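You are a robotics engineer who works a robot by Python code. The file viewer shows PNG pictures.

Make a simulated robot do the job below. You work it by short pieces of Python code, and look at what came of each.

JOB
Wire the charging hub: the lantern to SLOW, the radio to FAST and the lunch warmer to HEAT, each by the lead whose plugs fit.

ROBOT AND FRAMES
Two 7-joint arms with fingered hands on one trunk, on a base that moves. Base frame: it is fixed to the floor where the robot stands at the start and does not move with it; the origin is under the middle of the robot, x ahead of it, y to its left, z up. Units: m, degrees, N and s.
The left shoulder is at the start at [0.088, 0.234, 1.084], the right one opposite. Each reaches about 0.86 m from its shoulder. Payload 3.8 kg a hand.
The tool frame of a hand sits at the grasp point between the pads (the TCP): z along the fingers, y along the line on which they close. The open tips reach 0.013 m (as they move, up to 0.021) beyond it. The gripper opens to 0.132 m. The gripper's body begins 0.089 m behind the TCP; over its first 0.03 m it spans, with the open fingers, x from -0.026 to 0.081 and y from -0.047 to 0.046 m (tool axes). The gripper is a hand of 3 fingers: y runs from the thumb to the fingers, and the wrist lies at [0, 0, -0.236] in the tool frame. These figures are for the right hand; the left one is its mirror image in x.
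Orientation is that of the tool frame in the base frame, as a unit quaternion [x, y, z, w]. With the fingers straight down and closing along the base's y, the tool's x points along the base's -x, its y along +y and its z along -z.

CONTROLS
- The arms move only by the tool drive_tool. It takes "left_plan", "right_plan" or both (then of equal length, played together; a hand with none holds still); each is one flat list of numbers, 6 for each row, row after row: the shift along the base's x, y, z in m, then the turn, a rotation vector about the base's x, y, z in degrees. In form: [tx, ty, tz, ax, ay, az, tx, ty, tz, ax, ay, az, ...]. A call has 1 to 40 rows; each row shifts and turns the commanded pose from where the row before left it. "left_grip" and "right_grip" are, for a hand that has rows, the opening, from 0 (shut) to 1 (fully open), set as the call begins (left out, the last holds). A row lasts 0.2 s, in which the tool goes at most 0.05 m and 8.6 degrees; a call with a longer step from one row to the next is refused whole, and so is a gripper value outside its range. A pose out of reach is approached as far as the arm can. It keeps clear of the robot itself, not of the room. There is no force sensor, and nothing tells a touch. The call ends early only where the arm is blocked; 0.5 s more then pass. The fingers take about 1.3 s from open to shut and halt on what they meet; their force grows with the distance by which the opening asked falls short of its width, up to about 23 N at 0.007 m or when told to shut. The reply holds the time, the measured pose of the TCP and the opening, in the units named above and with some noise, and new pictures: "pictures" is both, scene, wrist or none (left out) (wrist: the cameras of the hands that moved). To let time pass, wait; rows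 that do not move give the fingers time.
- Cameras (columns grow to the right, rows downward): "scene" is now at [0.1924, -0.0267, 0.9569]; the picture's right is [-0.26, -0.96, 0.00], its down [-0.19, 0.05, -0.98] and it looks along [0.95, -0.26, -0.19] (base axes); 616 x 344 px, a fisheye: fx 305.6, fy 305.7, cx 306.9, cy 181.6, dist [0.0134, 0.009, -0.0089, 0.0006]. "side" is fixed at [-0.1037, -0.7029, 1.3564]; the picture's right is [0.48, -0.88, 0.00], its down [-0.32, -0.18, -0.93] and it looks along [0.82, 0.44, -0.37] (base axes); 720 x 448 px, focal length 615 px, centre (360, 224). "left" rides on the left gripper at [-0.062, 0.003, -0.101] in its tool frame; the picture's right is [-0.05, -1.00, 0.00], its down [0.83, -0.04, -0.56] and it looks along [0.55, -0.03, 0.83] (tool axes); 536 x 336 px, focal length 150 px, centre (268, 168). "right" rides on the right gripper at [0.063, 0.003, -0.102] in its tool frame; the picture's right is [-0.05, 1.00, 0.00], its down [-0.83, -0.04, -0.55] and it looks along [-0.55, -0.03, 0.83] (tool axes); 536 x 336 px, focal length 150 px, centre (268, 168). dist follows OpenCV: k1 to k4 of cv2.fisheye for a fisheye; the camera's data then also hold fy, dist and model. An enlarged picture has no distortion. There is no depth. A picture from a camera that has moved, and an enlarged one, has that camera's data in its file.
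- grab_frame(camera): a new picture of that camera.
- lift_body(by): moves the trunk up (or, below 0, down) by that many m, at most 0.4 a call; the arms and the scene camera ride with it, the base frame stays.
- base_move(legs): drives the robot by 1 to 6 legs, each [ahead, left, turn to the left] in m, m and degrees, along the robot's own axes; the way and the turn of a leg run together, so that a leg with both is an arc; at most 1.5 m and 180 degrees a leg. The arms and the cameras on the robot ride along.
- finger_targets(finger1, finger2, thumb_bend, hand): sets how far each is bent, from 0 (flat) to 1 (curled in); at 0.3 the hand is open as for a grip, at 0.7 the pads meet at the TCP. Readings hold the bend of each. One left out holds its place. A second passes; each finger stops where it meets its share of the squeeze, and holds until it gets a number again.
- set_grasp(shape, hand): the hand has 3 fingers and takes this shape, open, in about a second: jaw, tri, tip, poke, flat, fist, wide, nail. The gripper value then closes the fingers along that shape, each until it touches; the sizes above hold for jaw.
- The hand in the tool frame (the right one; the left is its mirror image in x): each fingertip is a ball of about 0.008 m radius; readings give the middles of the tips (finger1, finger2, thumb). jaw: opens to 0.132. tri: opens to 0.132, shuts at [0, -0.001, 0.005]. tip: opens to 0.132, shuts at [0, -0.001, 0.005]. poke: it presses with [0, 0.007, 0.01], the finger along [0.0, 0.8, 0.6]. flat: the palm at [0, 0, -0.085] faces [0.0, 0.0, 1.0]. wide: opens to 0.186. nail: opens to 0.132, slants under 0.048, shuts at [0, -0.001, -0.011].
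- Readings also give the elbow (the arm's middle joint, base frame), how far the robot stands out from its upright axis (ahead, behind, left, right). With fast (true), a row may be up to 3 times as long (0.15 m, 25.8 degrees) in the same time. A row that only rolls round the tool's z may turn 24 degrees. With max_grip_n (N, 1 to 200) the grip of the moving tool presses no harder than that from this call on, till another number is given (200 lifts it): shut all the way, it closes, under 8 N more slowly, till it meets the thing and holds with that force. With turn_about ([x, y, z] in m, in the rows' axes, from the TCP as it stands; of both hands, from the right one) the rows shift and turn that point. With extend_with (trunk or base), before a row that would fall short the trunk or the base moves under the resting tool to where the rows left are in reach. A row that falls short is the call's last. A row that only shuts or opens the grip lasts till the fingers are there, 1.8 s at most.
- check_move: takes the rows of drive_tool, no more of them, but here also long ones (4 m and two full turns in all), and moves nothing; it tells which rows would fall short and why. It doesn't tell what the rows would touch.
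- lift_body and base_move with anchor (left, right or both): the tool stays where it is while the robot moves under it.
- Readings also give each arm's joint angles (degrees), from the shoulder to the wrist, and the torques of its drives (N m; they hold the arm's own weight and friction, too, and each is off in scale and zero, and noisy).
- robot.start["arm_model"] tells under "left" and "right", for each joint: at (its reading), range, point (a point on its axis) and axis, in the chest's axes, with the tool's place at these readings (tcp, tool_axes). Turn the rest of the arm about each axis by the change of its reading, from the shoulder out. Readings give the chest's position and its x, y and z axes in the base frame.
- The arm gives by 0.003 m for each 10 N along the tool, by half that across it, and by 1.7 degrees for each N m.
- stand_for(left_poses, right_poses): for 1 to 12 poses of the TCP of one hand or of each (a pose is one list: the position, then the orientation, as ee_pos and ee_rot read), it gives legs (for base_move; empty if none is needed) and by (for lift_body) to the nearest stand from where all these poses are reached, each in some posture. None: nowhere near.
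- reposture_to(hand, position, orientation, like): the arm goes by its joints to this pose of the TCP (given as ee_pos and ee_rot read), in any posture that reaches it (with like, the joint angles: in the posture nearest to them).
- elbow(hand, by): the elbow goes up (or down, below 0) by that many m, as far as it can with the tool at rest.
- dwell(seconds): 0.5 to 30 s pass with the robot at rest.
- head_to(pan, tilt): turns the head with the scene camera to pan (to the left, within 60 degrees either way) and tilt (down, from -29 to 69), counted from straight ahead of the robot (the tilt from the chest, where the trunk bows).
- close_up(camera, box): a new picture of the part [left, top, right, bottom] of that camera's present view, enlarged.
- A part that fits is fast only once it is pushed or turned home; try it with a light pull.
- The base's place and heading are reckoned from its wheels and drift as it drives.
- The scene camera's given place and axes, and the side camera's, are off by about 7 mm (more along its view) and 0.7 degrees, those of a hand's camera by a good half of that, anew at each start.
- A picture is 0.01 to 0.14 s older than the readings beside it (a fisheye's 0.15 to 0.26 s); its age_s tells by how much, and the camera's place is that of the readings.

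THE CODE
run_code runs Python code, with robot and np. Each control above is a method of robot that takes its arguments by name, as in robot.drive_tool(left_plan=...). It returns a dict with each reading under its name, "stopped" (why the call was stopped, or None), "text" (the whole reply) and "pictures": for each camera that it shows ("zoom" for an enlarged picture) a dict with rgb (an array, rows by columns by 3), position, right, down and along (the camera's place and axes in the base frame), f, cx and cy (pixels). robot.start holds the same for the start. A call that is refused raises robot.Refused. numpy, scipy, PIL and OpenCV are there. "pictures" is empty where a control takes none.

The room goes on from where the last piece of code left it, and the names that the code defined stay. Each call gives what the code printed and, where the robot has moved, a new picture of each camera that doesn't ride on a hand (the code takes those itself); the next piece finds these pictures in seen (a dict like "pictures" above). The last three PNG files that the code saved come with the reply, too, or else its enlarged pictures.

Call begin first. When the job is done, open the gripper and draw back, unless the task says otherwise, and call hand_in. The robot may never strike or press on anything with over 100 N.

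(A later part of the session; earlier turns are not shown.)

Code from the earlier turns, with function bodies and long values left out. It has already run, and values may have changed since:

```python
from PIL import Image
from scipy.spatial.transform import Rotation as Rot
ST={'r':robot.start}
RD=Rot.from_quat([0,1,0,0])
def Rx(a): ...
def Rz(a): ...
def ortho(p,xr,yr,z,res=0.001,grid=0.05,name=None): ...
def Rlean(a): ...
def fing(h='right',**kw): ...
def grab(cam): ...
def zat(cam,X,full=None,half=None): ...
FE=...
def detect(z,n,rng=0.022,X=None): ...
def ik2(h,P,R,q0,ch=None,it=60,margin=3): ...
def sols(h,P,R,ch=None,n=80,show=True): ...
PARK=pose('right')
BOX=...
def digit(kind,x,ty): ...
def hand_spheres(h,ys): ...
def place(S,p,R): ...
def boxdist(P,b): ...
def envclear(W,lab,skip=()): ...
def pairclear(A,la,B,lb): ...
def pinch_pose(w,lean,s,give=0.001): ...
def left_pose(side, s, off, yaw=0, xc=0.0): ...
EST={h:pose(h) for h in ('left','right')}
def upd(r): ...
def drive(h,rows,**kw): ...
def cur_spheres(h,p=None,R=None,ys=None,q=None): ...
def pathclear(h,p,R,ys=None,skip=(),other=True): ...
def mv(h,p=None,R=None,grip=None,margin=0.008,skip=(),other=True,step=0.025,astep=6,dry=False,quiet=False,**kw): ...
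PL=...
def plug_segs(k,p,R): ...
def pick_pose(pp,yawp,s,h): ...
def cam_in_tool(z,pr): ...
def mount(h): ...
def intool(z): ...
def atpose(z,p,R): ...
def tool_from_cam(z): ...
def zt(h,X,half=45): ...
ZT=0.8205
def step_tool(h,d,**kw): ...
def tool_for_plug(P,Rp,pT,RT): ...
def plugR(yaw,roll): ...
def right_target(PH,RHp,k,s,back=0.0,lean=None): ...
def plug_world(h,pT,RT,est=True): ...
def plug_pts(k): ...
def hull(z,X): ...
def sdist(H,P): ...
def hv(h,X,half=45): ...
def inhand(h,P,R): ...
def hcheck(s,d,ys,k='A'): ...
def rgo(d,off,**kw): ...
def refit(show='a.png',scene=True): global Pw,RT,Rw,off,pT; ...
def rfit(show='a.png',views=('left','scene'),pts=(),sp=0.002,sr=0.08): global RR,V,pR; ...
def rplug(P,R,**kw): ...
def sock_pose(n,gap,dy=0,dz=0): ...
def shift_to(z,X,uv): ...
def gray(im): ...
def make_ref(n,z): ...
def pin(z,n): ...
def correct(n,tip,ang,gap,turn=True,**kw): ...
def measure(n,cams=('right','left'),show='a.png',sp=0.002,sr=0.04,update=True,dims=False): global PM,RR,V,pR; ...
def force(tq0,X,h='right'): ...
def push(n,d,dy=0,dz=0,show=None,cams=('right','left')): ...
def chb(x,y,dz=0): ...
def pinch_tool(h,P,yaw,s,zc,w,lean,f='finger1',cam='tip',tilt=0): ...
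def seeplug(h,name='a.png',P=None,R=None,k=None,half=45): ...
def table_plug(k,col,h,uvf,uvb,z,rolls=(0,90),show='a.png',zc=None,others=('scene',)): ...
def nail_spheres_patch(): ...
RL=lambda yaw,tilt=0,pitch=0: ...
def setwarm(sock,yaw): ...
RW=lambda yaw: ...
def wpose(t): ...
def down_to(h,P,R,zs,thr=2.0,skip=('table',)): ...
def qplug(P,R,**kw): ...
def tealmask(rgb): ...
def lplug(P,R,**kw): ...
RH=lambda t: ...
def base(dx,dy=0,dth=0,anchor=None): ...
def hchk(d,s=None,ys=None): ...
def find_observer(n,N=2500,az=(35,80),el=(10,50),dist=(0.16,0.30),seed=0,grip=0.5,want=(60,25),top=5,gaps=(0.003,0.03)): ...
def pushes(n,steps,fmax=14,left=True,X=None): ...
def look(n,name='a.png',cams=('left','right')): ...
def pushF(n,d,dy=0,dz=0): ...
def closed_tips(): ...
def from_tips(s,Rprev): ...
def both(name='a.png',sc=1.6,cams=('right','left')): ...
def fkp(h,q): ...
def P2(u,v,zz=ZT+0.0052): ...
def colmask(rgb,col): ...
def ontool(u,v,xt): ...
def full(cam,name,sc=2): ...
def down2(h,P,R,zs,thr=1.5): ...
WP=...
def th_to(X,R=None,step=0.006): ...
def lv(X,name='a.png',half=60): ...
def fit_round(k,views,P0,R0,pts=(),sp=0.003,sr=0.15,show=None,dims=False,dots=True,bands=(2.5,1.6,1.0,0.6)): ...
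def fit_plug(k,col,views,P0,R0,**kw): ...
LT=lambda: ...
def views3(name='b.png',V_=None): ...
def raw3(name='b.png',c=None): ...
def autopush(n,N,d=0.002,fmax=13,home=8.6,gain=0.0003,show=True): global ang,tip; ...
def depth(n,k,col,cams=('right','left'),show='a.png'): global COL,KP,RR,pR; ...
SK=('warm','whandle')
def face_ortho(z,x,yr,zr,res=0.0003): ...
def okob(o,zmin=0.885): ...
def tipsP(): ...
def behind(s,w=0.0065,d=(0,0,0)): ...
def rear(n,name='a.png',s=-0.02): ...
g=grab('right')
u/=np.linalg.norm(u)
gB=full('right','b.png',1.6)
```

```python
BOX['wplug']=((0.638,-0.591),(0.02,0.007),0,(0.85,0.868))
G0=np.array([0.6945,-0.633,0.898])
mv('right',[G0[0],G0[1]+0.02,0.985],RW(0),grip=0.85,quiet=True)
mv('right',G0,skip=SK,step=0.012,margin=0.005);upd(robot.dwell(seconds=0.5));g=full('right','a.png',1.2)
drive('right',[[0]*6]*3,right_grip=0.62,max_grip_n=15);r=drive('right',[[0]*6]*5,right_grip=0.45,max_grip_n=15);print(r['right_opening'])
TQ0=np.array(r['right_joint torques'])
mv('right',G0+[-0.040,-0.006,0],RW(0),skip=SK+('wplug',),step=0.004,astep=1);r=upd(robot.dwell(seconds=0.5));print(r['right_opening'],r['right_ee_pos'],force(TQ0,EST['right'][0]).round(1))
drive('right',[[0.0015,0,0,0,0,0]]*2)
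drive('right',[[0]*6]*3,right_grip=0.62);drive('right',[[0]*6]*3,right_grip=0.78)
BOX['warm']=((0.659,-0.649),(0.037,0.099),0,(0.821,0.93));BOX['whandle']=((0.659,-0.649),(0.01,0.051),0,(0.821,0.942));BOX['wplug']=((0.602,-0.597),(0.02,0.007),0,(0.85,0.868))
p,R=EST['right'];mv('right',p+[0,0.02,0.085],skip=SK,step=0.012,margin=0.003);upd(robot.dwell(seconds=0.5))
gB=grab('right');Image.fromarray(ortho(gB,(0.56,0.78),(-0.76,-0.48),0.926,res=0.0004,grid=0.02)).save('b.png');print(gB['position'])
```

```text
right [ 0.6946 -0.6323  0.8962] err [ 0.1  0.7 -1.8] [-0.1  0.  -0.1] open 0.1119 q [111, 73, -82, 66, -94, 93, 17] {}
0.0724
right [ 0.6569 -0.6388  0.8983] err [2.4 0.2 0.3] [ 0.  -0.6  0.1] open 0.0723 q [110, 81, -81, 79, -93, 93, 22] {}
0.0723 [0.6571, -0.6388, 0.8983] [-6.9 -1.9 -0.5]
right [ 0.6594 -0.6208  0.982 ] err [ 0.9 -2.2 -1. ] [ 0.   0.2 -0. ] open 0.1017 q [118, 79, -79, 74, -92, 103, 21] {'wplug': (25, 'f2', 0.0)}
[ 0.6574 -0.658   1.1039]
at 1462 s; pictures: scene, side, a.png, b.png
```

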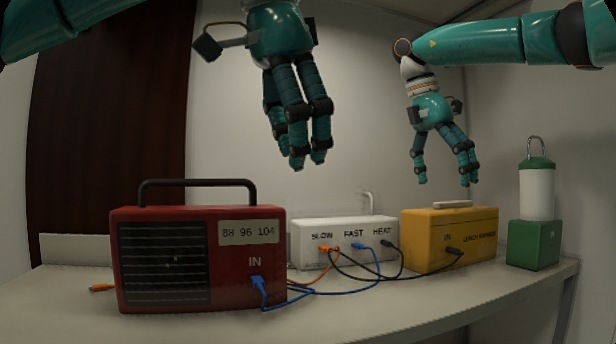

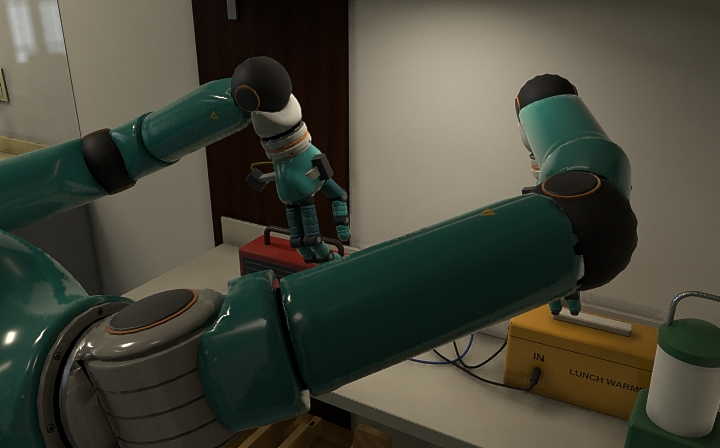

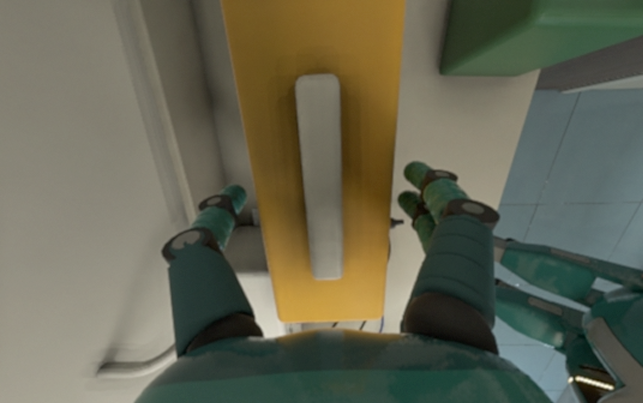

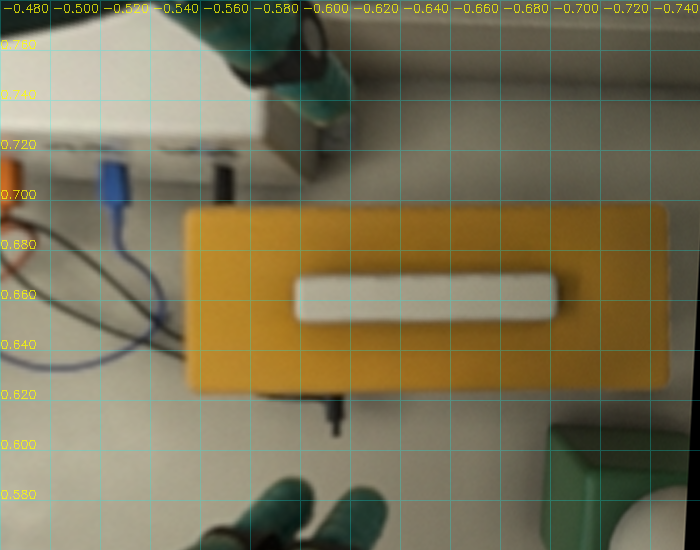

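```python
BOX['warm']=((0.661,-0.6505),(0.037,0.098),0.7,(0.821,0.93));BOX['whandle']=((0.661,-0.6505),(0.01,0.051),0.7,(0.821,0.942));FE['warm']=[np.array([0.624,-0.598,0.862]),0.7];BOX['wplug']=((0.604,-0.598),(0.02,0.007),0,(0.85,0.868))
mv('right',[0.69,-0.60,1.03],Rz(-45)*Rlean(30),grip=0.4,quiet=True)
PL['F']=dict(PL['C']);PL['F'].update(W=PL['C']['T'],T=PL['C']['W'])
pn,Rn,ty,a=pinch_pose(PL['C']['T'],60,-0.017,0.0005);print(a,ty)
m=mount('right')
for roll in (90,-90):
  for xs in (0.553,0.535,0.52):
    S=np.array([xs,-0.434,0.8613]);Rp=Rz(-4)*Rx(roll);P_=S+Rp.apply(pn);R_=Rp*Rn
    W,lab=hand_spheres('right',[0.0085,0.016,0.0085]);W=place(W,P_,R_);d=boxdist(W[:,:3],BOX['table'])-W[:,3];i=d.argmin()
    print(roll,xs,'table',round(d[i]*1000,1),lab[i],W[i].round(3),'cam',(P_+R_.apply(m['position'])).round(3),'wrist',(P_+R_.apply([0,0,-0.236])).round(3))
  for b in ((-0.10,-0.22),(-0.15,-0.2)):
    print(b);sols('right',P_,R_,ch=chb(*b),n=30)
```

```text
32.720443366375804 0.009338629449764027
90 0.553 table -2.3 f1 [ 0.489 -0.438  0.825  0.012] cam [ 0.461 -0.52   0.828] wrist [ 0.318 -0.534  0.865]
90 0.535 table 4.5 f1 [ 0.492 -0.433  0.833  0.009] cam [ 0.443 -0.52   0.828] wrist [ 0.3   -0.534  0.865]
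90 0.52 table 8.9 f1 [ 0.487 -0.431  0.837  0.01 ] cam [ 0.428 -0.52   0.828] wrist [ 0.285 -0.534  0.865]
(-0.1, -0.22)
   [ 28.   8.  17. 116.  59. -42. 169.] elbow [ 0.01 -0.5   0.75]
   [  27.   14.   13.  116. -122.   36.   -6.] elbow [ 0.01 -0.53  0.75]
   [ 46. -19.  47. 117.  53. -71. 146.] elbow [ 0.07 -0.35  0.78]
   [  47.  -20.   49.  117. -127.   72.  -35.] elbow [ 0.07 -0.34  0.78]
   [  25.   37.   -4.  116.   37.  -17. -148.] elbow [ 0.01 -0.65  0.8 ]
   [  26.   47.  -11.  116.    6.  -13. -110.] elbow [ 0.03 -0.68  0.83]
   [ 28.  53. -17. 116. -22. -14. -77.] elbow [ 0.04 -0.7   0.86]
   [ 28.  54. -17. 116. 158.  14. 104.] elbow [ 0.04 -0.7   0.86]
   [ 37.  68. -34. 117. -52. -25. -35.] elbow [ 0.07 -0.74  0.93]
   [ 115.  -15.  139.  117.   17. -112.   93.] elbow [ 0.25 -0.28  1.01]
   [ 115.   71. -139.  117.  -57.  -71.    6.] elbow [ 0.23 -0.67  1.12]
(-0.15, -0.2)
   [ 34.  17.  15. 106.  64. -36. 169.] elbow [ 0.   -0.52  0.76]
   [  32.   35.   -0.  105. -121.   19.   10.] elbow [ 0.   -0.61  0.8 ]
   [  32.   37.   -2.  105.   57.  -17. -166.] elbow [ 0.   -0.62  0.81]
   [  66.  -20.   70.  107. -134.   81.  -45.] elbow [ 0.1  -0.3   0.83]
   [ 66. -20.  70. 107.  46. -81. 135.] elbow [ 0.1  -0.3   0.83]
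   [  33.   45.   -9.  105.   40.  -10. -144.] elbow [ 0.01 -0.65  0.83]
   [  34.   50.  -14.  106.   13.   -8. -112.] elbow [ 0.02 -0.67  0.85]
   [ 35.  54. -18. 106. -18.  -8. -78.] elbow [ 0.02 -0.68  0.87]
   [ 36.  55. -19. 106. 158.   8. 107.] elbow [ 0.02 -0.68  0.87]
   [ 43.  66. -34. 106. -58. -18. -27.] elbow [ 0.05 -0.71  0.92]
   [ 117.   -7.  140.  106.    9. -106.   89.] elbow [ 0.23 -0.29  1.03]
   [ 109.   74. -128.  107.  119.   60. -169.] elbow [ 0.17 -0.67  1.11]
   [ 116.   69. -139.  106.  -58.  -66.   15.] elbow [ 0.19 -0.64  1.12]
-90 0.553 table -10.1 th [ 0.508 -0.393  0.822  0.012] cam [ 0.474 -0.336  0.894] wrist [ 0.334 -0.303  0.858]
-90 0.535 table -2.8 th [ 0.49  -0.393  0.822  0.012] cam [ 0.456 -0.336  0.894] wrist [ 0.316 -0.303  0.858]
-90 0.52 table 9.2 th [ 0.486 -0.409  0.834  0.009] cam [ 0.441 -0.336  0.894] wrist [ 0.301 -0.303  0.858]
(-0.1, -0.22)
   [ 38.   2. -18. 107. 106.  67. -86.] elbow [ 0.06 -0.44  0.75]
   [ 34. -17.  -3. 106. -86. -46.  90.] elbow [ 0.02 -0.35  0.77]
   [ 34. -20.  -1. 106.  92.  43. -90.] elbow [ 0.02 -0.33  0.77]
   [ 49.  24. -37. 107. 121.  91. -75.] elbow [ 0.13 -0.54  0.79]
   [ 125.   28. -137.  107.   37. -112. -166.] elbow [ 0.31 -0.44  1.12]
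(-0.15, -0.2)
   [ 44. -19.   9.  98. -86. -39.  90.] elbow [ 0.01 -0.32  0.78]
   [ 44. -20.  10.  98.  93.  38. -90.] elbow [ 0.01 -0.31  0.78]
   [ 53.  26. -35.  99. 126.  86. -72.] elbow [ 0.11 -0.52  0.81]
   [ 67.  40. -57. 100. 144. 101. -57.] elbow [ 0.16 -0.57  0.88]
   [ 110.   42. -116.  100.   11. -111.  169.] elbow [ 0.25 -0.52  1.06]
   [ 126.   29. -141.   99.   35. -102. -169.] elbow [ 0.26 -0.43  1.13]
at 1464 s; pictures: scene, side
```

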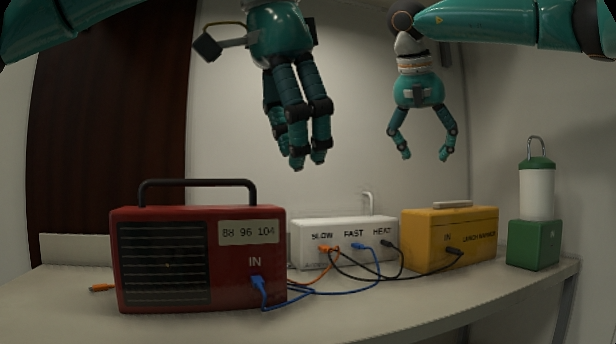

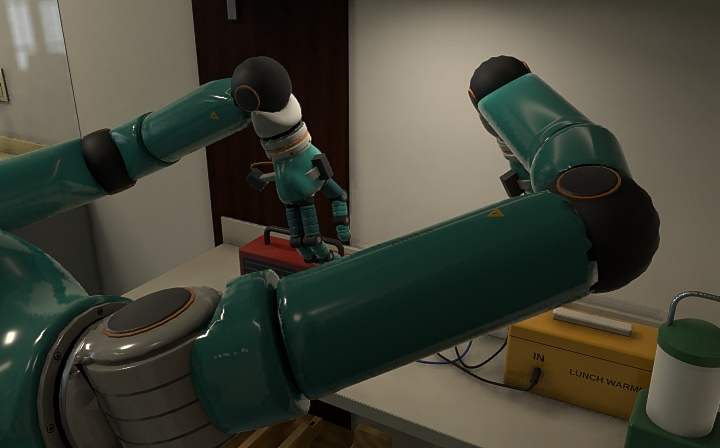

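```python
mv('left',[0.58,-0.22,1.05],RL(100,15,-10),quiet=True);mv('left',[0.69,-0.04,1.0],RL(105,8),quiet=True)
r=upd(robot.set_grasp(shape='nail',hand='left'));r=drive('left',[[0]*6]*5,left_grip=0.18,max_grip_n=5)
KP='C';COL='orange';yw=113;Rw=plugR(yw,0);Pw=np.array([0.689,-0.0435,ZT+0.0036])
mv('left',[0.6935,-0.050,0.865],RL(108),skip=('table',),margin=0.002);upd(robot.dwell(seconds=0.5))
z=hv('left',Pw+Rw.apply([-0.01,0,0]),45);Pw,Rw,off=fit_plug('C','orange',[(z,0)],Pw,Rw,show='a.png',sp=0.003,sr=0.08);print(Pw,Rw.as_euler('ZYX',degrees=True))
g=full('left','b.png',1.6);print(ST['r']['left_elbow'])
```

```text
left [ 0.6943 -0.0484  0.8648] err [ 0.8  1.6 -0.2] [0.  0.3 0.1] open 0.0248 q [107, 46, -66, 69, -93, 95, 65] {'radio': (24, 'f2', 1.0)}
[ 0.6869 -0.0447  0.8239] [115.1903   1.8531  -0.2134]
[0.4694, 0.1483, 1.0744]
at 1474 s; pictures: scene, side, a.png, b.png
```

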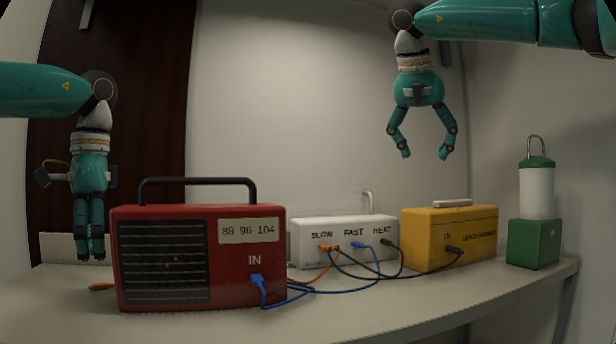

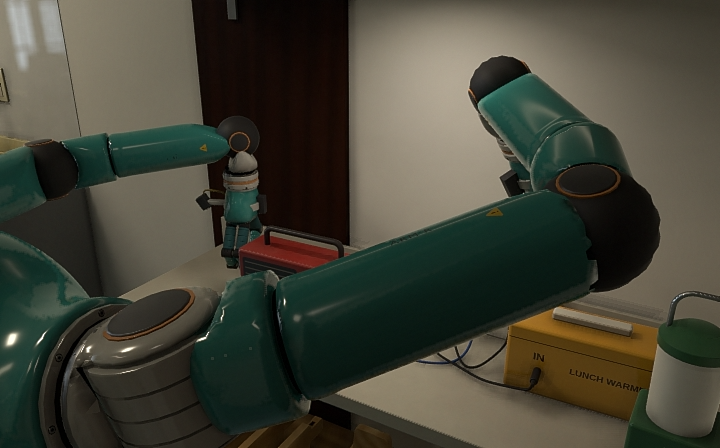

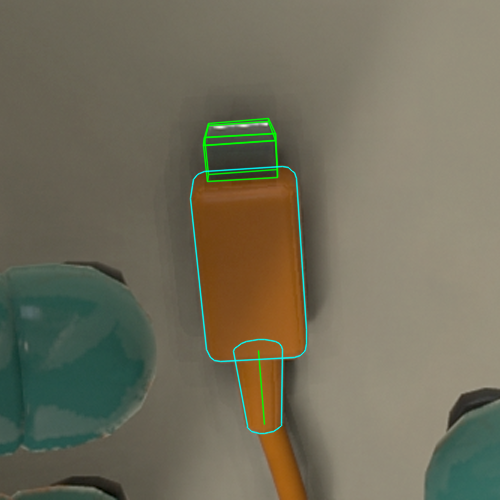

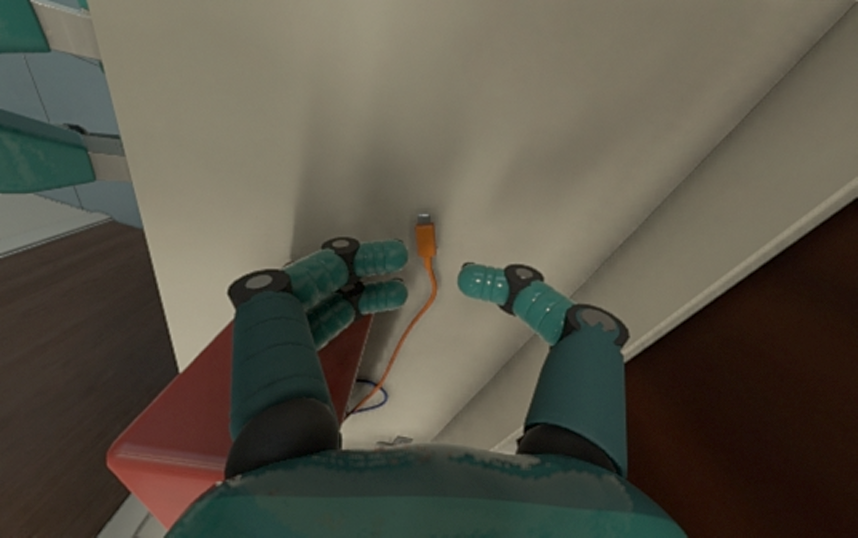

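```python
Pw[2]=ZT+0.0036;yw=115.2;Rw=plugR(yw,0);Pt,_=pick_pose(Pw,yw,-0.0116,0.0085);Rt=RL(112);Pt+=Rw.apply([0,0.001,0])
down2('left',Pt,Rt,[0.835,0.826,0.821,0.8185,0.8175,0.8165,0.8155,0.8145],thr=2.0)
pT,RT=inhand('left',Pw,Rw);seeplug('left','a.png')
r=drive('left',[[0]*6],left_grip=0.0,max_grip_n=5);r=upd(robot.dwell(seconds=0.7));print(r['left_opening'],(np.array(r['left_fingertips'])*1000).round(1).tolist(),r['left_ee_pos'])
r=drive('left',[[0,-0.001,0.006,0,0,0]]*3);r=upd(robot.dwell(seconds=0.5));print(r['left_opening'])
Pw,Rw=plug_world('left',pT,RT);Pw,Rw,off=fit_plug('C','orange',[(hv('left',Pw+Rw.apply([-0.01,0,0]),45),0)],Pw,Rw,show='b.png',sp=0.0012,sr=0.05);pT,RT=inhand('left',Pw,Rw);print(pT*1000,(RD.inv().inv()*RT).as_rotvec(degrees=True))
```

```text
0.826 [0.6926, -0.056, 0.8261] [0. 0. 0.]
   0.821 [0.6906, -0.0565, 0.821] [ 0.1  0.  -0.3]
   0.8185 [0.6921, -0.0554, 0.8181] [-0.3 -0.  -0.4]
   0.8175 [0.6905, -0.0568, 0.8174] [-0.   0.1 -1.4]
   0.8165 [0.6904, -0.0569, 0.8177] [ 0.1 -0.  -1.8]
   0.8155 [0.691, -0.0565, 0.8175] [-0.4  0.4 -4.8]
0.0112 [[-12.0, 12.0, -12.2], [11.6, 12.0, -11.4], [0.8, -14.7, -12.7]] [0.6915, -0.0551, 0.8158]
0.0094
[-12.5608  -1.3218  -7.8081] [ 0.7733 -0.9784 -0.9676]
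at 1484 s; pictures: scene, side, a.png, b.png
```

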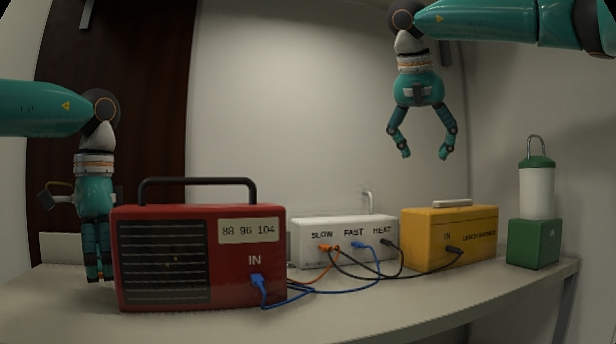

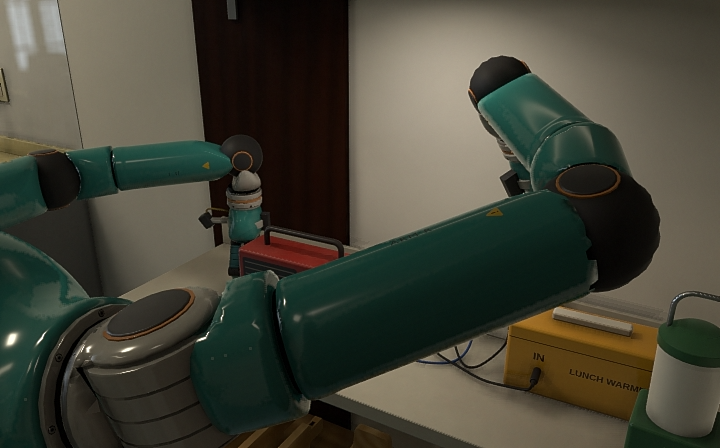

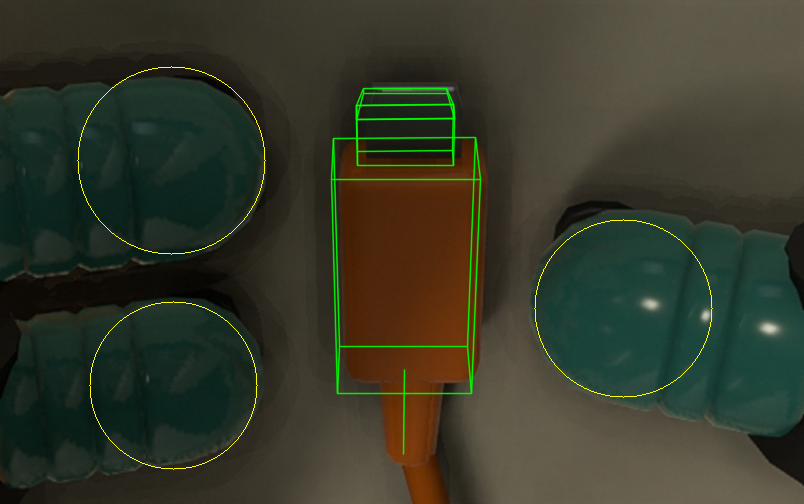

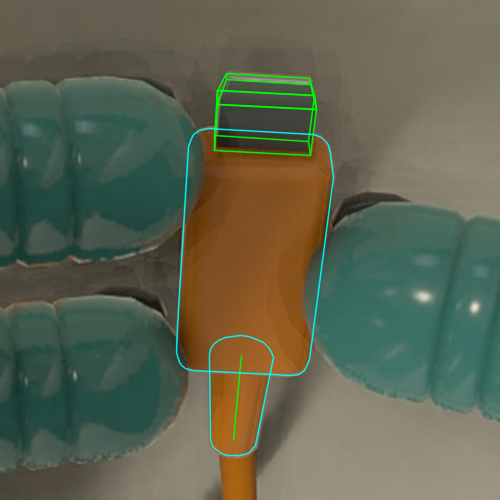

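```python
r=drive('left',[[0]*6],left_grip=0.0,max_grip_n=7)
mv('left',[0.725,-0.062,0.855],RL(100),skip=('table',),step=0.01,astep=3,quiet=True)
mv('left',[0.742,-0.075,0.93],RL(90,5),skip=('table',),step=0.015,astep=4,quiet=True)
for p,R in WP[1:3]: r=mv('left',p,R,step=0.02,astep=5,quiet=True)
r=mv('left',[0.70,-0.36,1.01],RL(80,25,-25),step=0.02,astep=5)
upd(robot.dwell(seconds=0.5));both('b.png',1.5)
```

```text
left [ 0.7004 -0.3585  1.0113] err [0.4 1.5 1.3] [-0.1 -0.1  0.2] open 0.0092 q [124, 20, -60, 58, -99, 76, 50] {}
at 1493 s; pictures: scene, side, b.png
```

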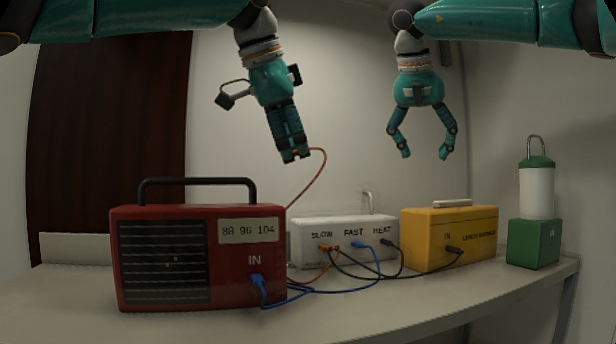

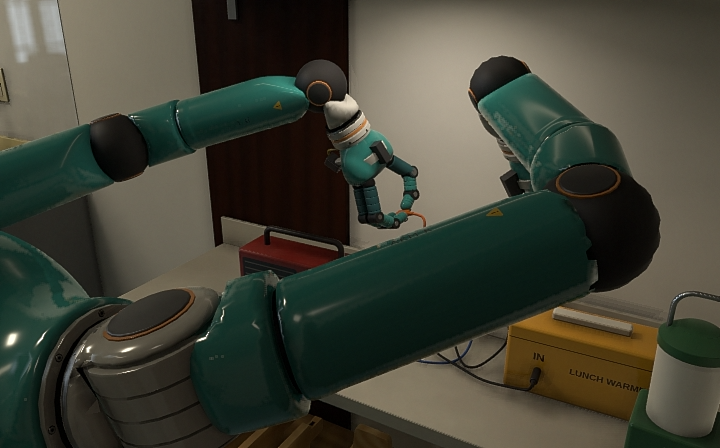

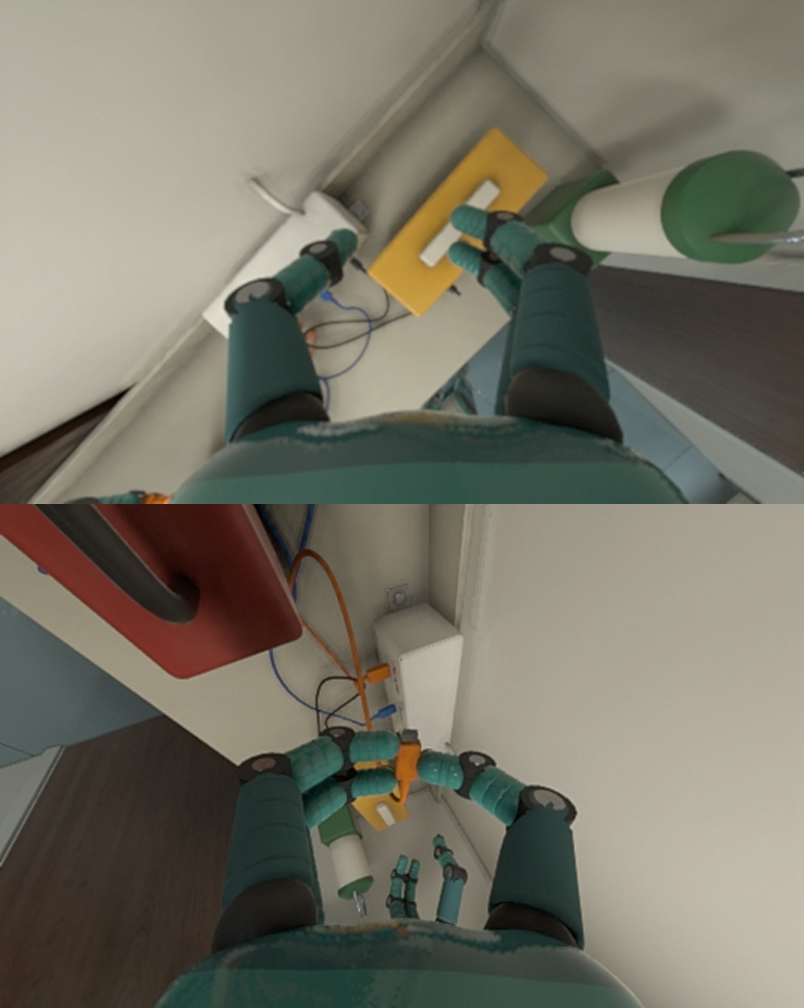

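```python
r=mv('left',[0.665,-0.43,1.0],RL(75,22,-32),step=0.015,astep=4)
upd(robot.dwell(seconds=0.5));g=full('left','a.png',1.4)
r=mv('left',[0.59,-0.42,0.97],RL(70,12,-25),step=0.015,astep=4)
upd(robot.dwell(seconds=0.5));g=full('left','b.png',1.4)
```

```text
left [ 0.6637 -0.4282  1.0005] err [-1.3  1.8  0.5] [0.2 0.1 0. ] open 0.0092 q [124, 10, -57, 48, -94, 73, 42] {}
left [ 0.5903 -0.4179  0.9694] err [ 0.3  2.1 -0.6] [ 0.   0.2 -0. ] open 0.0092 q [123, 11, -59, 58, -91, 82, 50] {}
at 1498 s; pictures: scene, side, a.png, b.png
```

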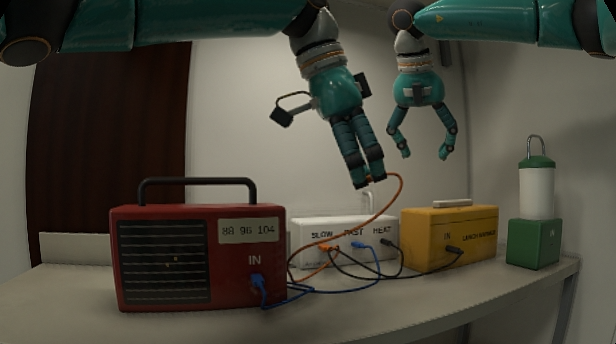

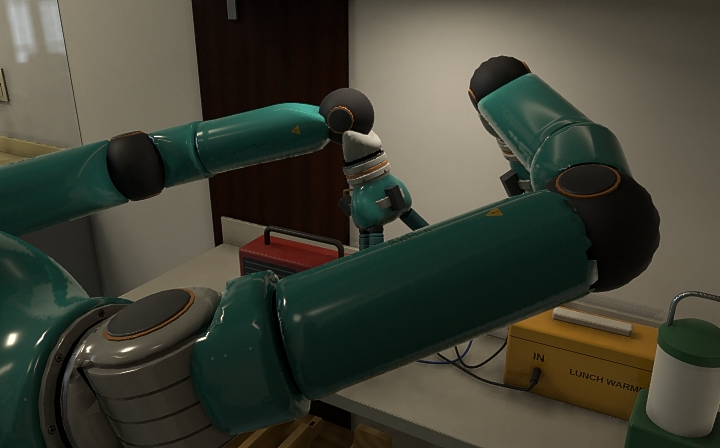

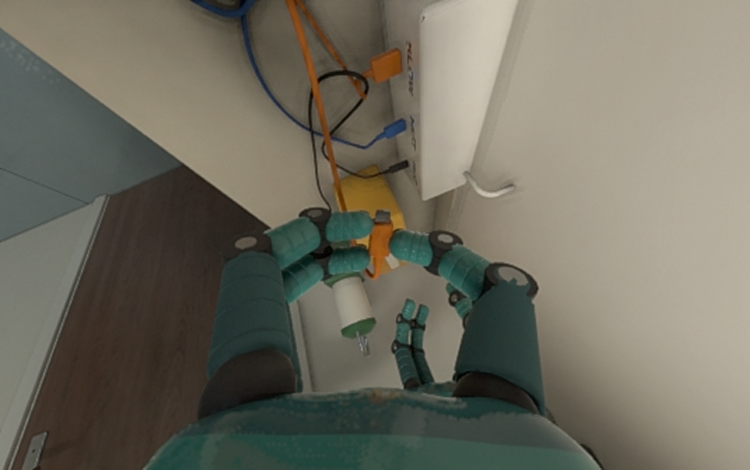

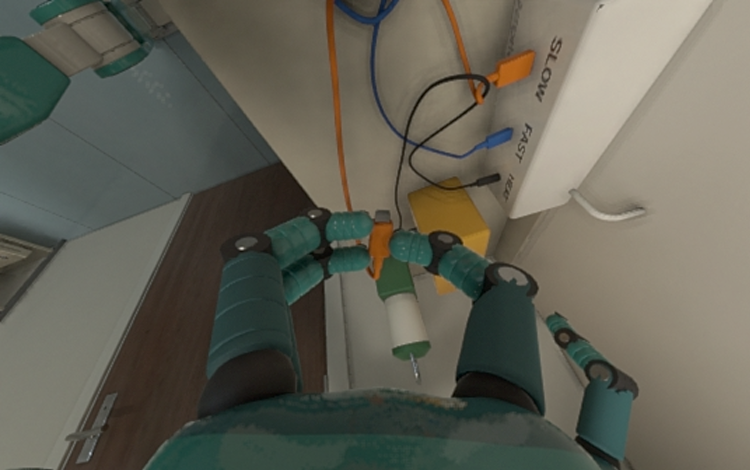

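```python
r=mv('left',[0.55,-0.33,0.99],RL(90,22,-18),step=0.015,astep=4,quiet=True)
r=mv('left',[0.53,-0.265,0.995],RL(110,30,-10),step=0.015,astep=4)
mv('right',[0.69,-0.585,1.04],Rz(0)*Rlean(55),quiet=True)
W,lab,q=cur_spheres('right')
for t in (0.3,0.6,0.8,1):
    W2=W.copy();W2[:,:3]-=np.array([0.24,0.017,0])*t;B,lb,_=cur_spheres('left');print(t,{k:(round(v[0]*1000),v[1]) for k,v in envclear(W2,lab).items() if v[0]<0.08},pairclear(W2,lab,B,lb)[:1])
print(ik2('left',*EST['left'],ST['r']['left_joint angles'],chb(-0.17,-0.2))[:2])
print(PARK[0],PARK[1].as_euler('ZYX',degrees=True),ST['r']['right_elbow'],ST['r']['stands out'])
sols('right',*PARK,ch=chb(-0.17,-0.2),n=25);print();sols('right',[0.55,-0.44,0.866],Rz(-3)*Rlean(62),ch=chb(-0.17,-0.2),n=25);
```

```text
left [ 0.531  -0.2645  0.9946] err [ 1.   0.5 -0.4] [ 0.3  0.2 -0.2] open 0.0091 q [124, 34, -64, 116, -110, 98, 123] {}
0.3 {'ltop': (77, 'f2'), 'rwall': (69, 'arm')} [(np.float64(245.4), ('th', 'cam'))]
0.6 {'ltop': (68, 'f2'), 'rwall': (61, 'arm')} [(np.float64(232.3), ('th', 'cam'))]
0.8 {'ltop': (73, 'f1'), 'rwall': (56, 'arm')} [(np.float64(234.6), ('th', 'cam'))]
1 {'rwall': (51, 'arm')} [(np.float64(245.5), ('th', 'cam'))]
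(array([ 121.8346,   28.8032,  -66.3111,   64.1291, -112.3482,   77.0443,   80.0576]), np.float64(1.5697403195596623e-05))
[ 0.5317 -0.7642  0.8619] [  -4.0867  -64.1646 -179.7372] [0.2294, -0.7243, 1.1712] [0.637, 0.28, 0.314, 0.614]
   [ 63.  27.  56.  78.  27. -68.  49.] elbow [ 0.13 -0.55  0.85]
   [  65.   26.   58.   78. -155.   69. -133.] elbow [ 0.13 -0.54  0.85]
   [ 45.  50.  21.  77.  49. -48.  79.] elbow [ 0.05 -0.67  0.88]
   [  41.   60.    9.   77. -124.   39.  -91.] elbow [ 0.03 -0.7   0.91]
   [ 42.  77. -14.  77.  62. -24. 106.] elbow [ 0.02 -0.74  0.99]
   [106.  23. 114.  78. -16. -73.  -3.] elbow [ 0.24 -0.47  1.02]
   [112.  26. 124.  78. 157.  70. 169.] elbow [ 0.24 -0.48  1.06]
   [ 72.  92. -69.  78.  25.  -7. 169.] elbow [ 0.04 -0.74  1.08]
   [  79.   93.  -79.   78.    5.   -6. -169.] elbow [ 0.05 -0.73  1.09]
   [  88.   93.  -90.   78.  -18.   -6. -143.] elbow [ 0.06 -0.73  1.1 ]
   [ 88.  93. -91.  78. 161.   6.  38.] elbow [ 0.06 -0.73  1.1 ]
   [-63. 134.  45.  67. -69. -14. -73.] elbow [ 0.08 -0.69  1.14]
   [-62. 134.  44.  67. 111.  14. 108.] elbow [ 0.08 -0.69  1.14]
   [-50. 144.  15.  68. -64. -25. -58.] elbow [ 0.12 -0.65  1.16]

   [ 60.  -0.  21. 102.  -7. -69.  85.] elbow [ 0.1  -0.4   0.81]
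   [ 73. -19.  47. 103. -14. -64.  59.] elbow [ 0.11 -0.29  0.85]
   [ 61.  46. -24. 102.  11. -67. 139.] elbow [ 0.12 -0.61  0.89]
   [ 81.  65. -59. 103.  17. -60. 168.] elbow [ 0.15 -0.66  1.01]
   [ 107.   69.  -96.  103.   18.  -54. -169.] elbow [ 0.17 -0.64  1.1 ]
   [138. -13. 144. 102. -14. -46. -18.] elbow [ 0.17 -0.23  1.13]
at 1504 s; pictures: scene, side
```

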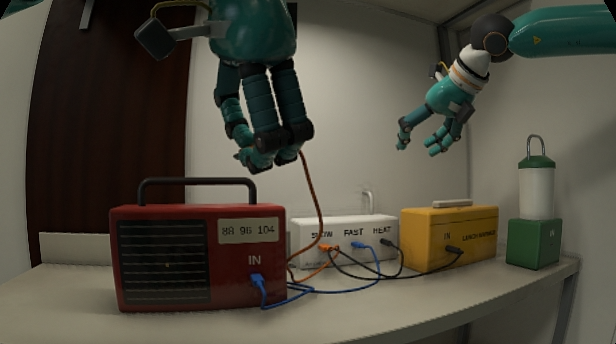

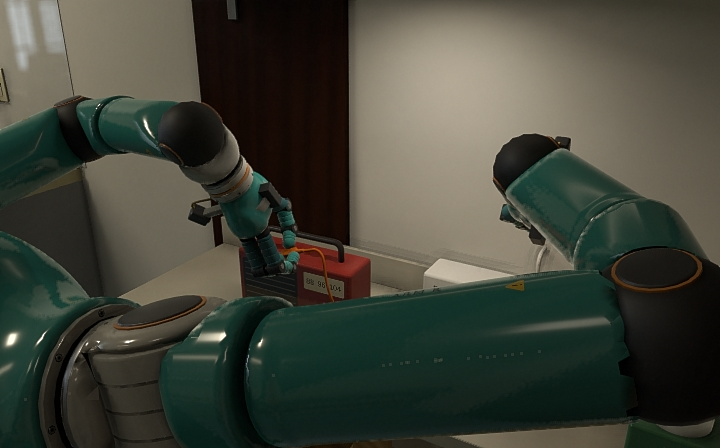

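```python
def ikpath(h,WPs,ch,q0,n=4):
    q=np.array(q0,float);out=[]
    for (p0,R0),(p1,R1) in zip(WPs[:-1],WPs[1:]):
        rv=(R1*R0.inv()).as_rotvec()
        for t in np.linspace(0,1,n+1)[1:]:
            q,e,pts=ik2(h,np.array(p0)+(np.array(p1)-np.array(p0))*t,Rot.from_rotvec(rv*t)*R0,q,ch,margin=0)
        print('   ',np.round(p1,3),q.round(),'err',round(e*1000,1),'elbow',pts[3].round(2))
    return q
for b in ((-0.16,-0.12),(-0.17,-0.15)):
    print(b);ch=chb(*b);d=np.array([b[0]-0.0716,b[1]+0.183,0])
    ikpath('right',[(EST['right'][0]+d,EST['right'][1]),([0.44,-0.72,0.92],PARK[1]),PARK,(PARK[0]+[0,0,0.03],PARK[1]),([0.51,-0.6,0.892],PARK[1]),([0.55,-0.44,0.892],Rz(0)*Rlean(64)),([0.55,-0.44,0.862],Rz(0)*Rlean(64))],ch,ST['r']['right_joint angles'])
    print(ik2('left',*EST['left'],ST['r']['left_joint angles'],ch)[:2])
```

```text
(-0.16, -0.12)
    [ 0.44 -0.72  0.92] [ 142.  116. -141.   94. -151.    3.  -17.] err 0.1 elbow [-0.04 -0.67  1.14]
    [ 0.532 -0.764  0.862] [ 113.   87. -137.   61. -104.  -21.  -38.] err 0.0 elbow [ 0.1  -0.63  1.13]
    [ 0.532 -0.764  0.892] [ 120.   89. -141.   63. -111.  -19.  -32.] err 0.0 elbow [ 0.09 -0.63  1.15]
    [ 0.51  -0.6    0.892] [ 139.   93. -147.  100.  -15.  -24. -134.] err 0.0 elbow [ 0.07 -0.63  1.18]
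    [ 0.55  -0.44   0.892] [ 139.   71. -144.  105.    1.  -38. -135.] err 0.0 elbow [ 0.16 -0.55  1.21]
    [ 0.55  -0.44   0.862] [ 133.   70. -142.  103.   -3.  -40. -132.] err 0.0 elbow [ 0.17 -0.55  1.19]
(array([ 126.5687,   14.7683,  -67.1487,   48.2669, -112.9349,   75.6612,   79.4173]), np.float64(1.5429017538010104e-05))
(-0.17, -0.15)
    [ 0.44 -0.72  0.92] [ 149.  115. -147.   98. -164.    8.   -3.] err 0.1 elbow [-0.05 -0.7   1.15]
    [ 0.532 -0.764  0.862] [  81.   92.  -84.   67. -151.   -5.  -12.] err 0.1 elbow [ 0.06 -0.68  1.09]
    [ 0.532 -0.764  0.892] [  94.   94.  -97.   69. -153.   -5.   -6.] err 0.1 elbow [ 0.06 -0.68  1.12]
    [ 0.51  -0.6    0.892] [  81.   96.  -73.  103. -164.   29.    1.] err 0.0 elbow [ 0.04 -0.69  1.11]
    [ 0.55  -0.44   0.892] [  90.   77.  -73.  104. -161.   47.   -5.] err 0.0 elbow [ 0.13 -0.64  1.07]
    [ 0.55  -0.44   0.862] [  78.   73.  -60.  102. -164.   48.  -10.] err 0.1 elbow [ 0.12 -0.64  1.02]
(array([ 124.8548,   19.6071,  -66.8867,   52.8398, -112.6975,   75.8097,   78.7359]), np.float64(6.465123388422074e-05))
at 1504 s; pictures: none, as the robot has not moved
```

```python
base(-0.24,0.033,0,anchor='left')
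print(ST['r']['right_joint angles'],ST['r']['left_opening'])
mv('right',[0.50,-0.60,0.99],Rz(-4)*Rlean(60),quiet=True);upd(robot.elbow(hand='right',by=-0.15));print(ST['r']['right_joint angles'],ST['r']['right_elbow'],ST['r']['stands out'])
P0=PARK[0]+PARK[1].apply([0,0,-0.10]);print(P0)
mv('right',[0.44,-0.66,0.93],PARK[1],grip=0.8,max_grip_n=200)
mv('right',P0,PARK[1],dry=True)
upd(robot.head_to(pan=-30,tilt=-10));
```

```text
base [-0.1651, -0.1584, 0.0] [0.73, 0.28, 0.305, 0.614] L [0.5296, -0.2675, 0.9945] R [0.4482, -0.5548, 1.039]
[110.4, 108.3, -76.5, 115.3, -111.8, 46.1, -40.9] 0.008
[47.6, 78.4, -0.9, 103.1, -129.8, 59.0, -55.4] [0.033, -0.6866, 1.0105] [0.73, 0.28, 0.305, 0.609]
[ 0.4419 -0.7582  0.9055]
right [ 0.4391 -0.6617  0.9323] err [-0.9 -1.7  2.3] [0.1 0.2 0.1] open 0.1054 q [16, 75, 19, 108, -131, 43, -59] {}
NOT MOVED right {} every row is in reach
at 1516 s; pictures: scene, side
```

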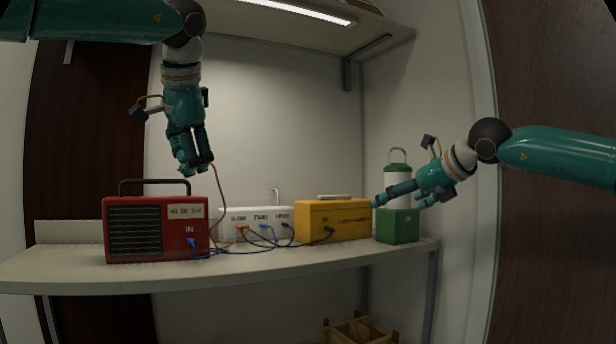

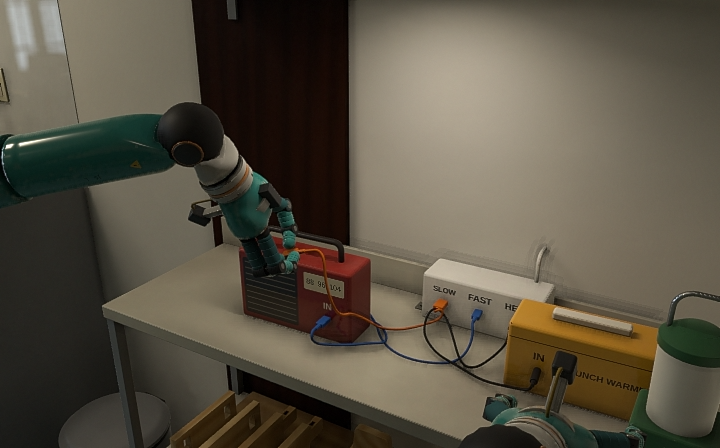

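```python
import inspect
r=upd(robot.dwell(seconds=0.5)); print(r['text'])
full('scene','s.png',2); full('right','r.png',2); full('side','d.png',1.6)
```

```text
time: 1516.6
left_ee_pos: [0.5296, -0.2676, 0.9945]
left_ee_rot: [0.768, -0.567, 0.281, -0.101]
left_opening: 0.0079
left_shape: nail
left_bend: [0.73, 0.73, 0.57]
left_fingertips: [[-0.0123, 0.0112, -0.0106], [0.0129, 0.0101, -0.0113], [0.0003, -0.0153, -0.0124]]
left_joint angles: [124.7, 20.3, -67.1, 54.3, -112.8, 75.9, 79.5]
left_joint torques: [19.36, 4.29, 3.74, -0.38, -0.28, -0.41, -0.17]
left_elbow: [0.2356, 0.0148, 1.1312]
right_ee_pos: [0.4391, -0.6604, 0.9313]
right_ee_rot: [0.848, -0.029, 0.529, 0.017]
right_opening: 0.106
right_shape: jaw
right_bend: [0.38, 0.38, 0.38]
right_fingertips: [[0.0119, 0.0606, 0.0053], [-0.0118, 0.0605, 0.0044], [-0.0004, -0.0619, 0.0041]]
right_joint angles: [16.4, 75.2, 19.2, 107.8, -131.3, 43.3, -59.1]
right_joint torques: [6.08, 12.94, 6.46, 1.94, -0.23, -0.69, 0.06]
right_elbow: [-0.0604, -0.7038, 0.9797]
trunk travel left (down, up): [-0.376, 0.105]
robot x, y, heading: [-0.1651, -0.1584, 0.0]
stands out: [0.73, 0.28, 0.305, 0.622]
chest position: [-0.1255, -0.154, 1.0757]
chest axes: [[0.8935, 0.0037, -0.449], [-0.0042, 1.0, 0.0], [0.449, 0.0019, 0.8935]]
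head pan, tilt: [-30.0, 0.0]
at 1517 s; pictures: scene, side, s.png, r.png, d.png
```

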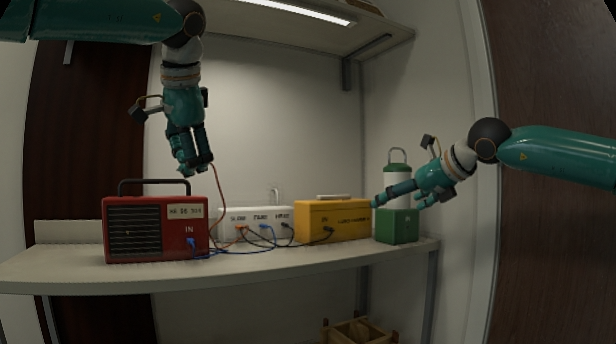

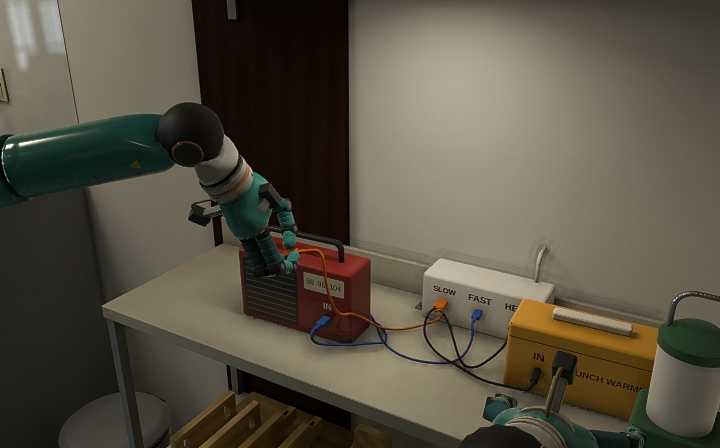

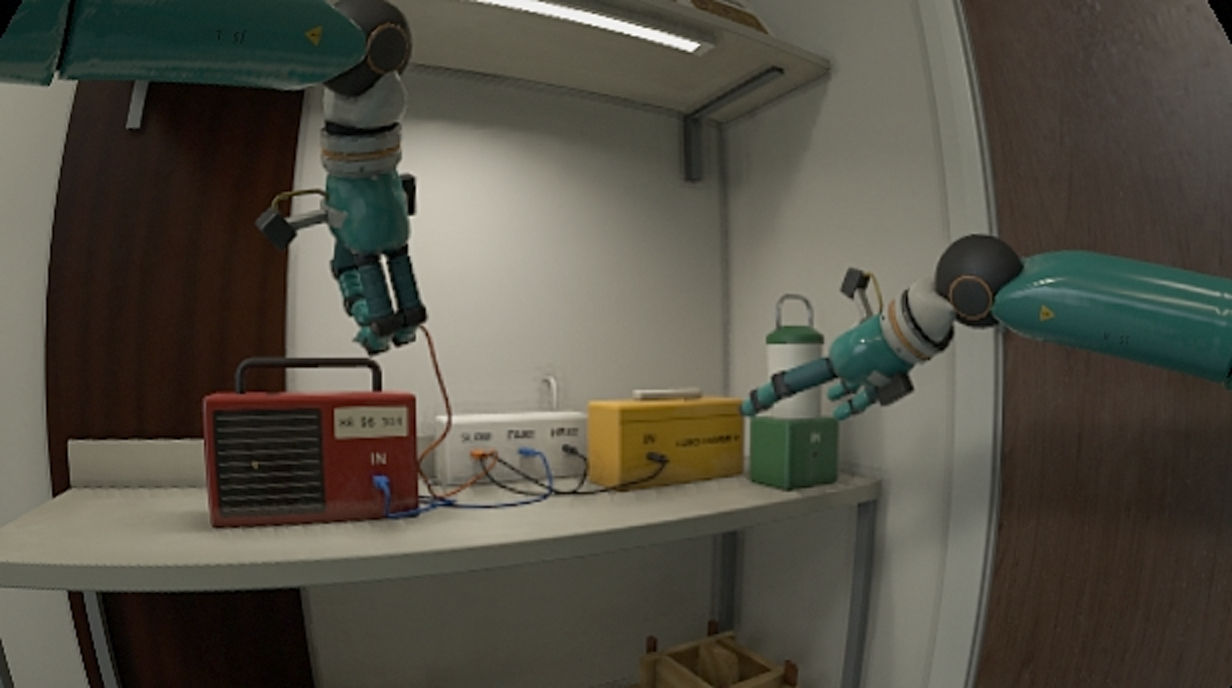

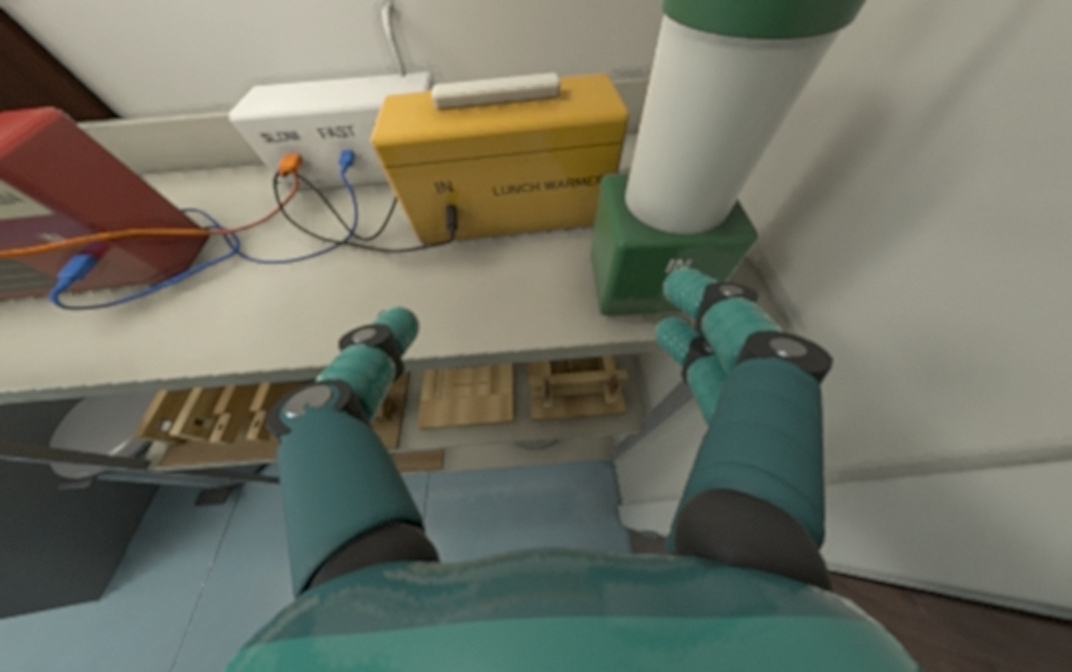

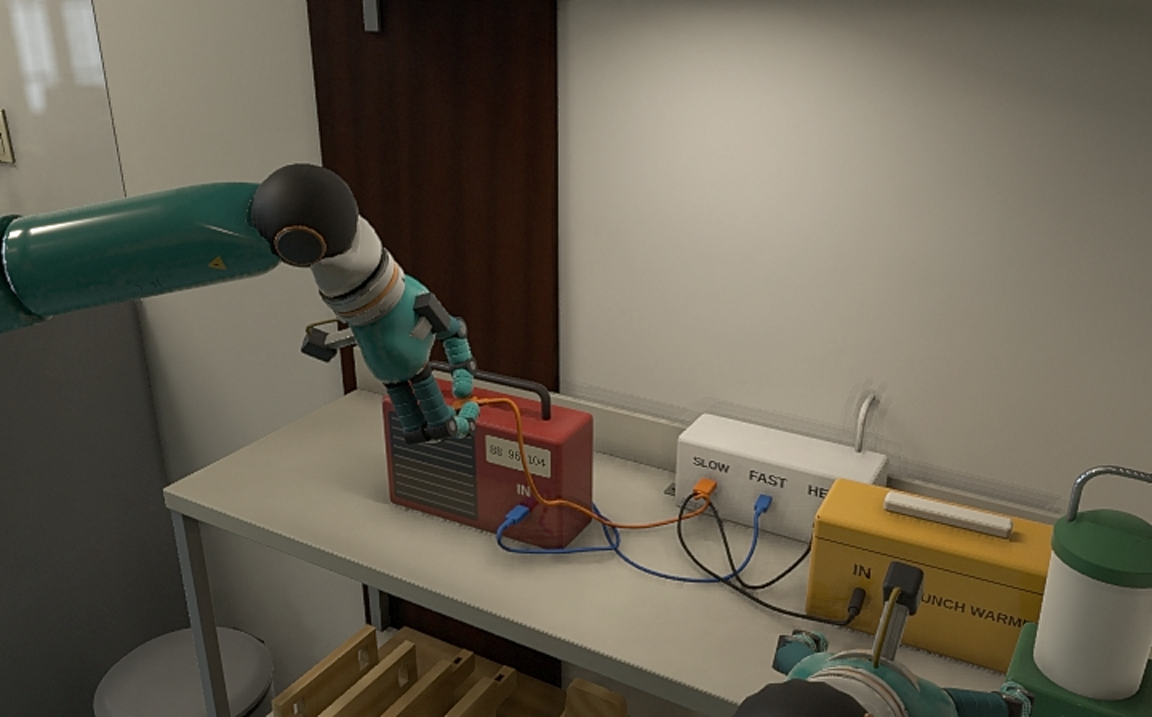

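```python
g0=grab('right')
mv('right',P0,PARK[1],grip=0.8)
r=upd(robot.dwell(seconds=0.5))
g=full('right','r.png',2)
z=hv('right',FE['lant'][0])
uv,s,o=detect(z,'lant');print(uv,s,np.round(o,4))
zs=zat('scene',FE['lant'][0],half=30)
if zs is not None:
    uv2,s2,o2=detect(zs,'lant');print(uv2,s2,np.round(o2,4))
Image.fromarray(face_ortho(hv('right',FE['lant'][0],80),0.504,(-0.83,-0.70),(0.81,0.92),0.0002)).save('a.png')
```

```text
right [ 0.4429 -0.7576  0.9061] err [1.  0.6 0.6] [-0.2 -0.2  0. ] open 0.106 q [13, 79, 18, 89, -108, 28, -83] {}
[269.5395 175.6518] 0.8875337839126587 [-0.0004 -0.0022]
[293.6483 300.4491] 0.8901445269584656 [ 0.0006 -0.001 ]
at 1519 s; pictures: scene, side, r.png, a.png
```

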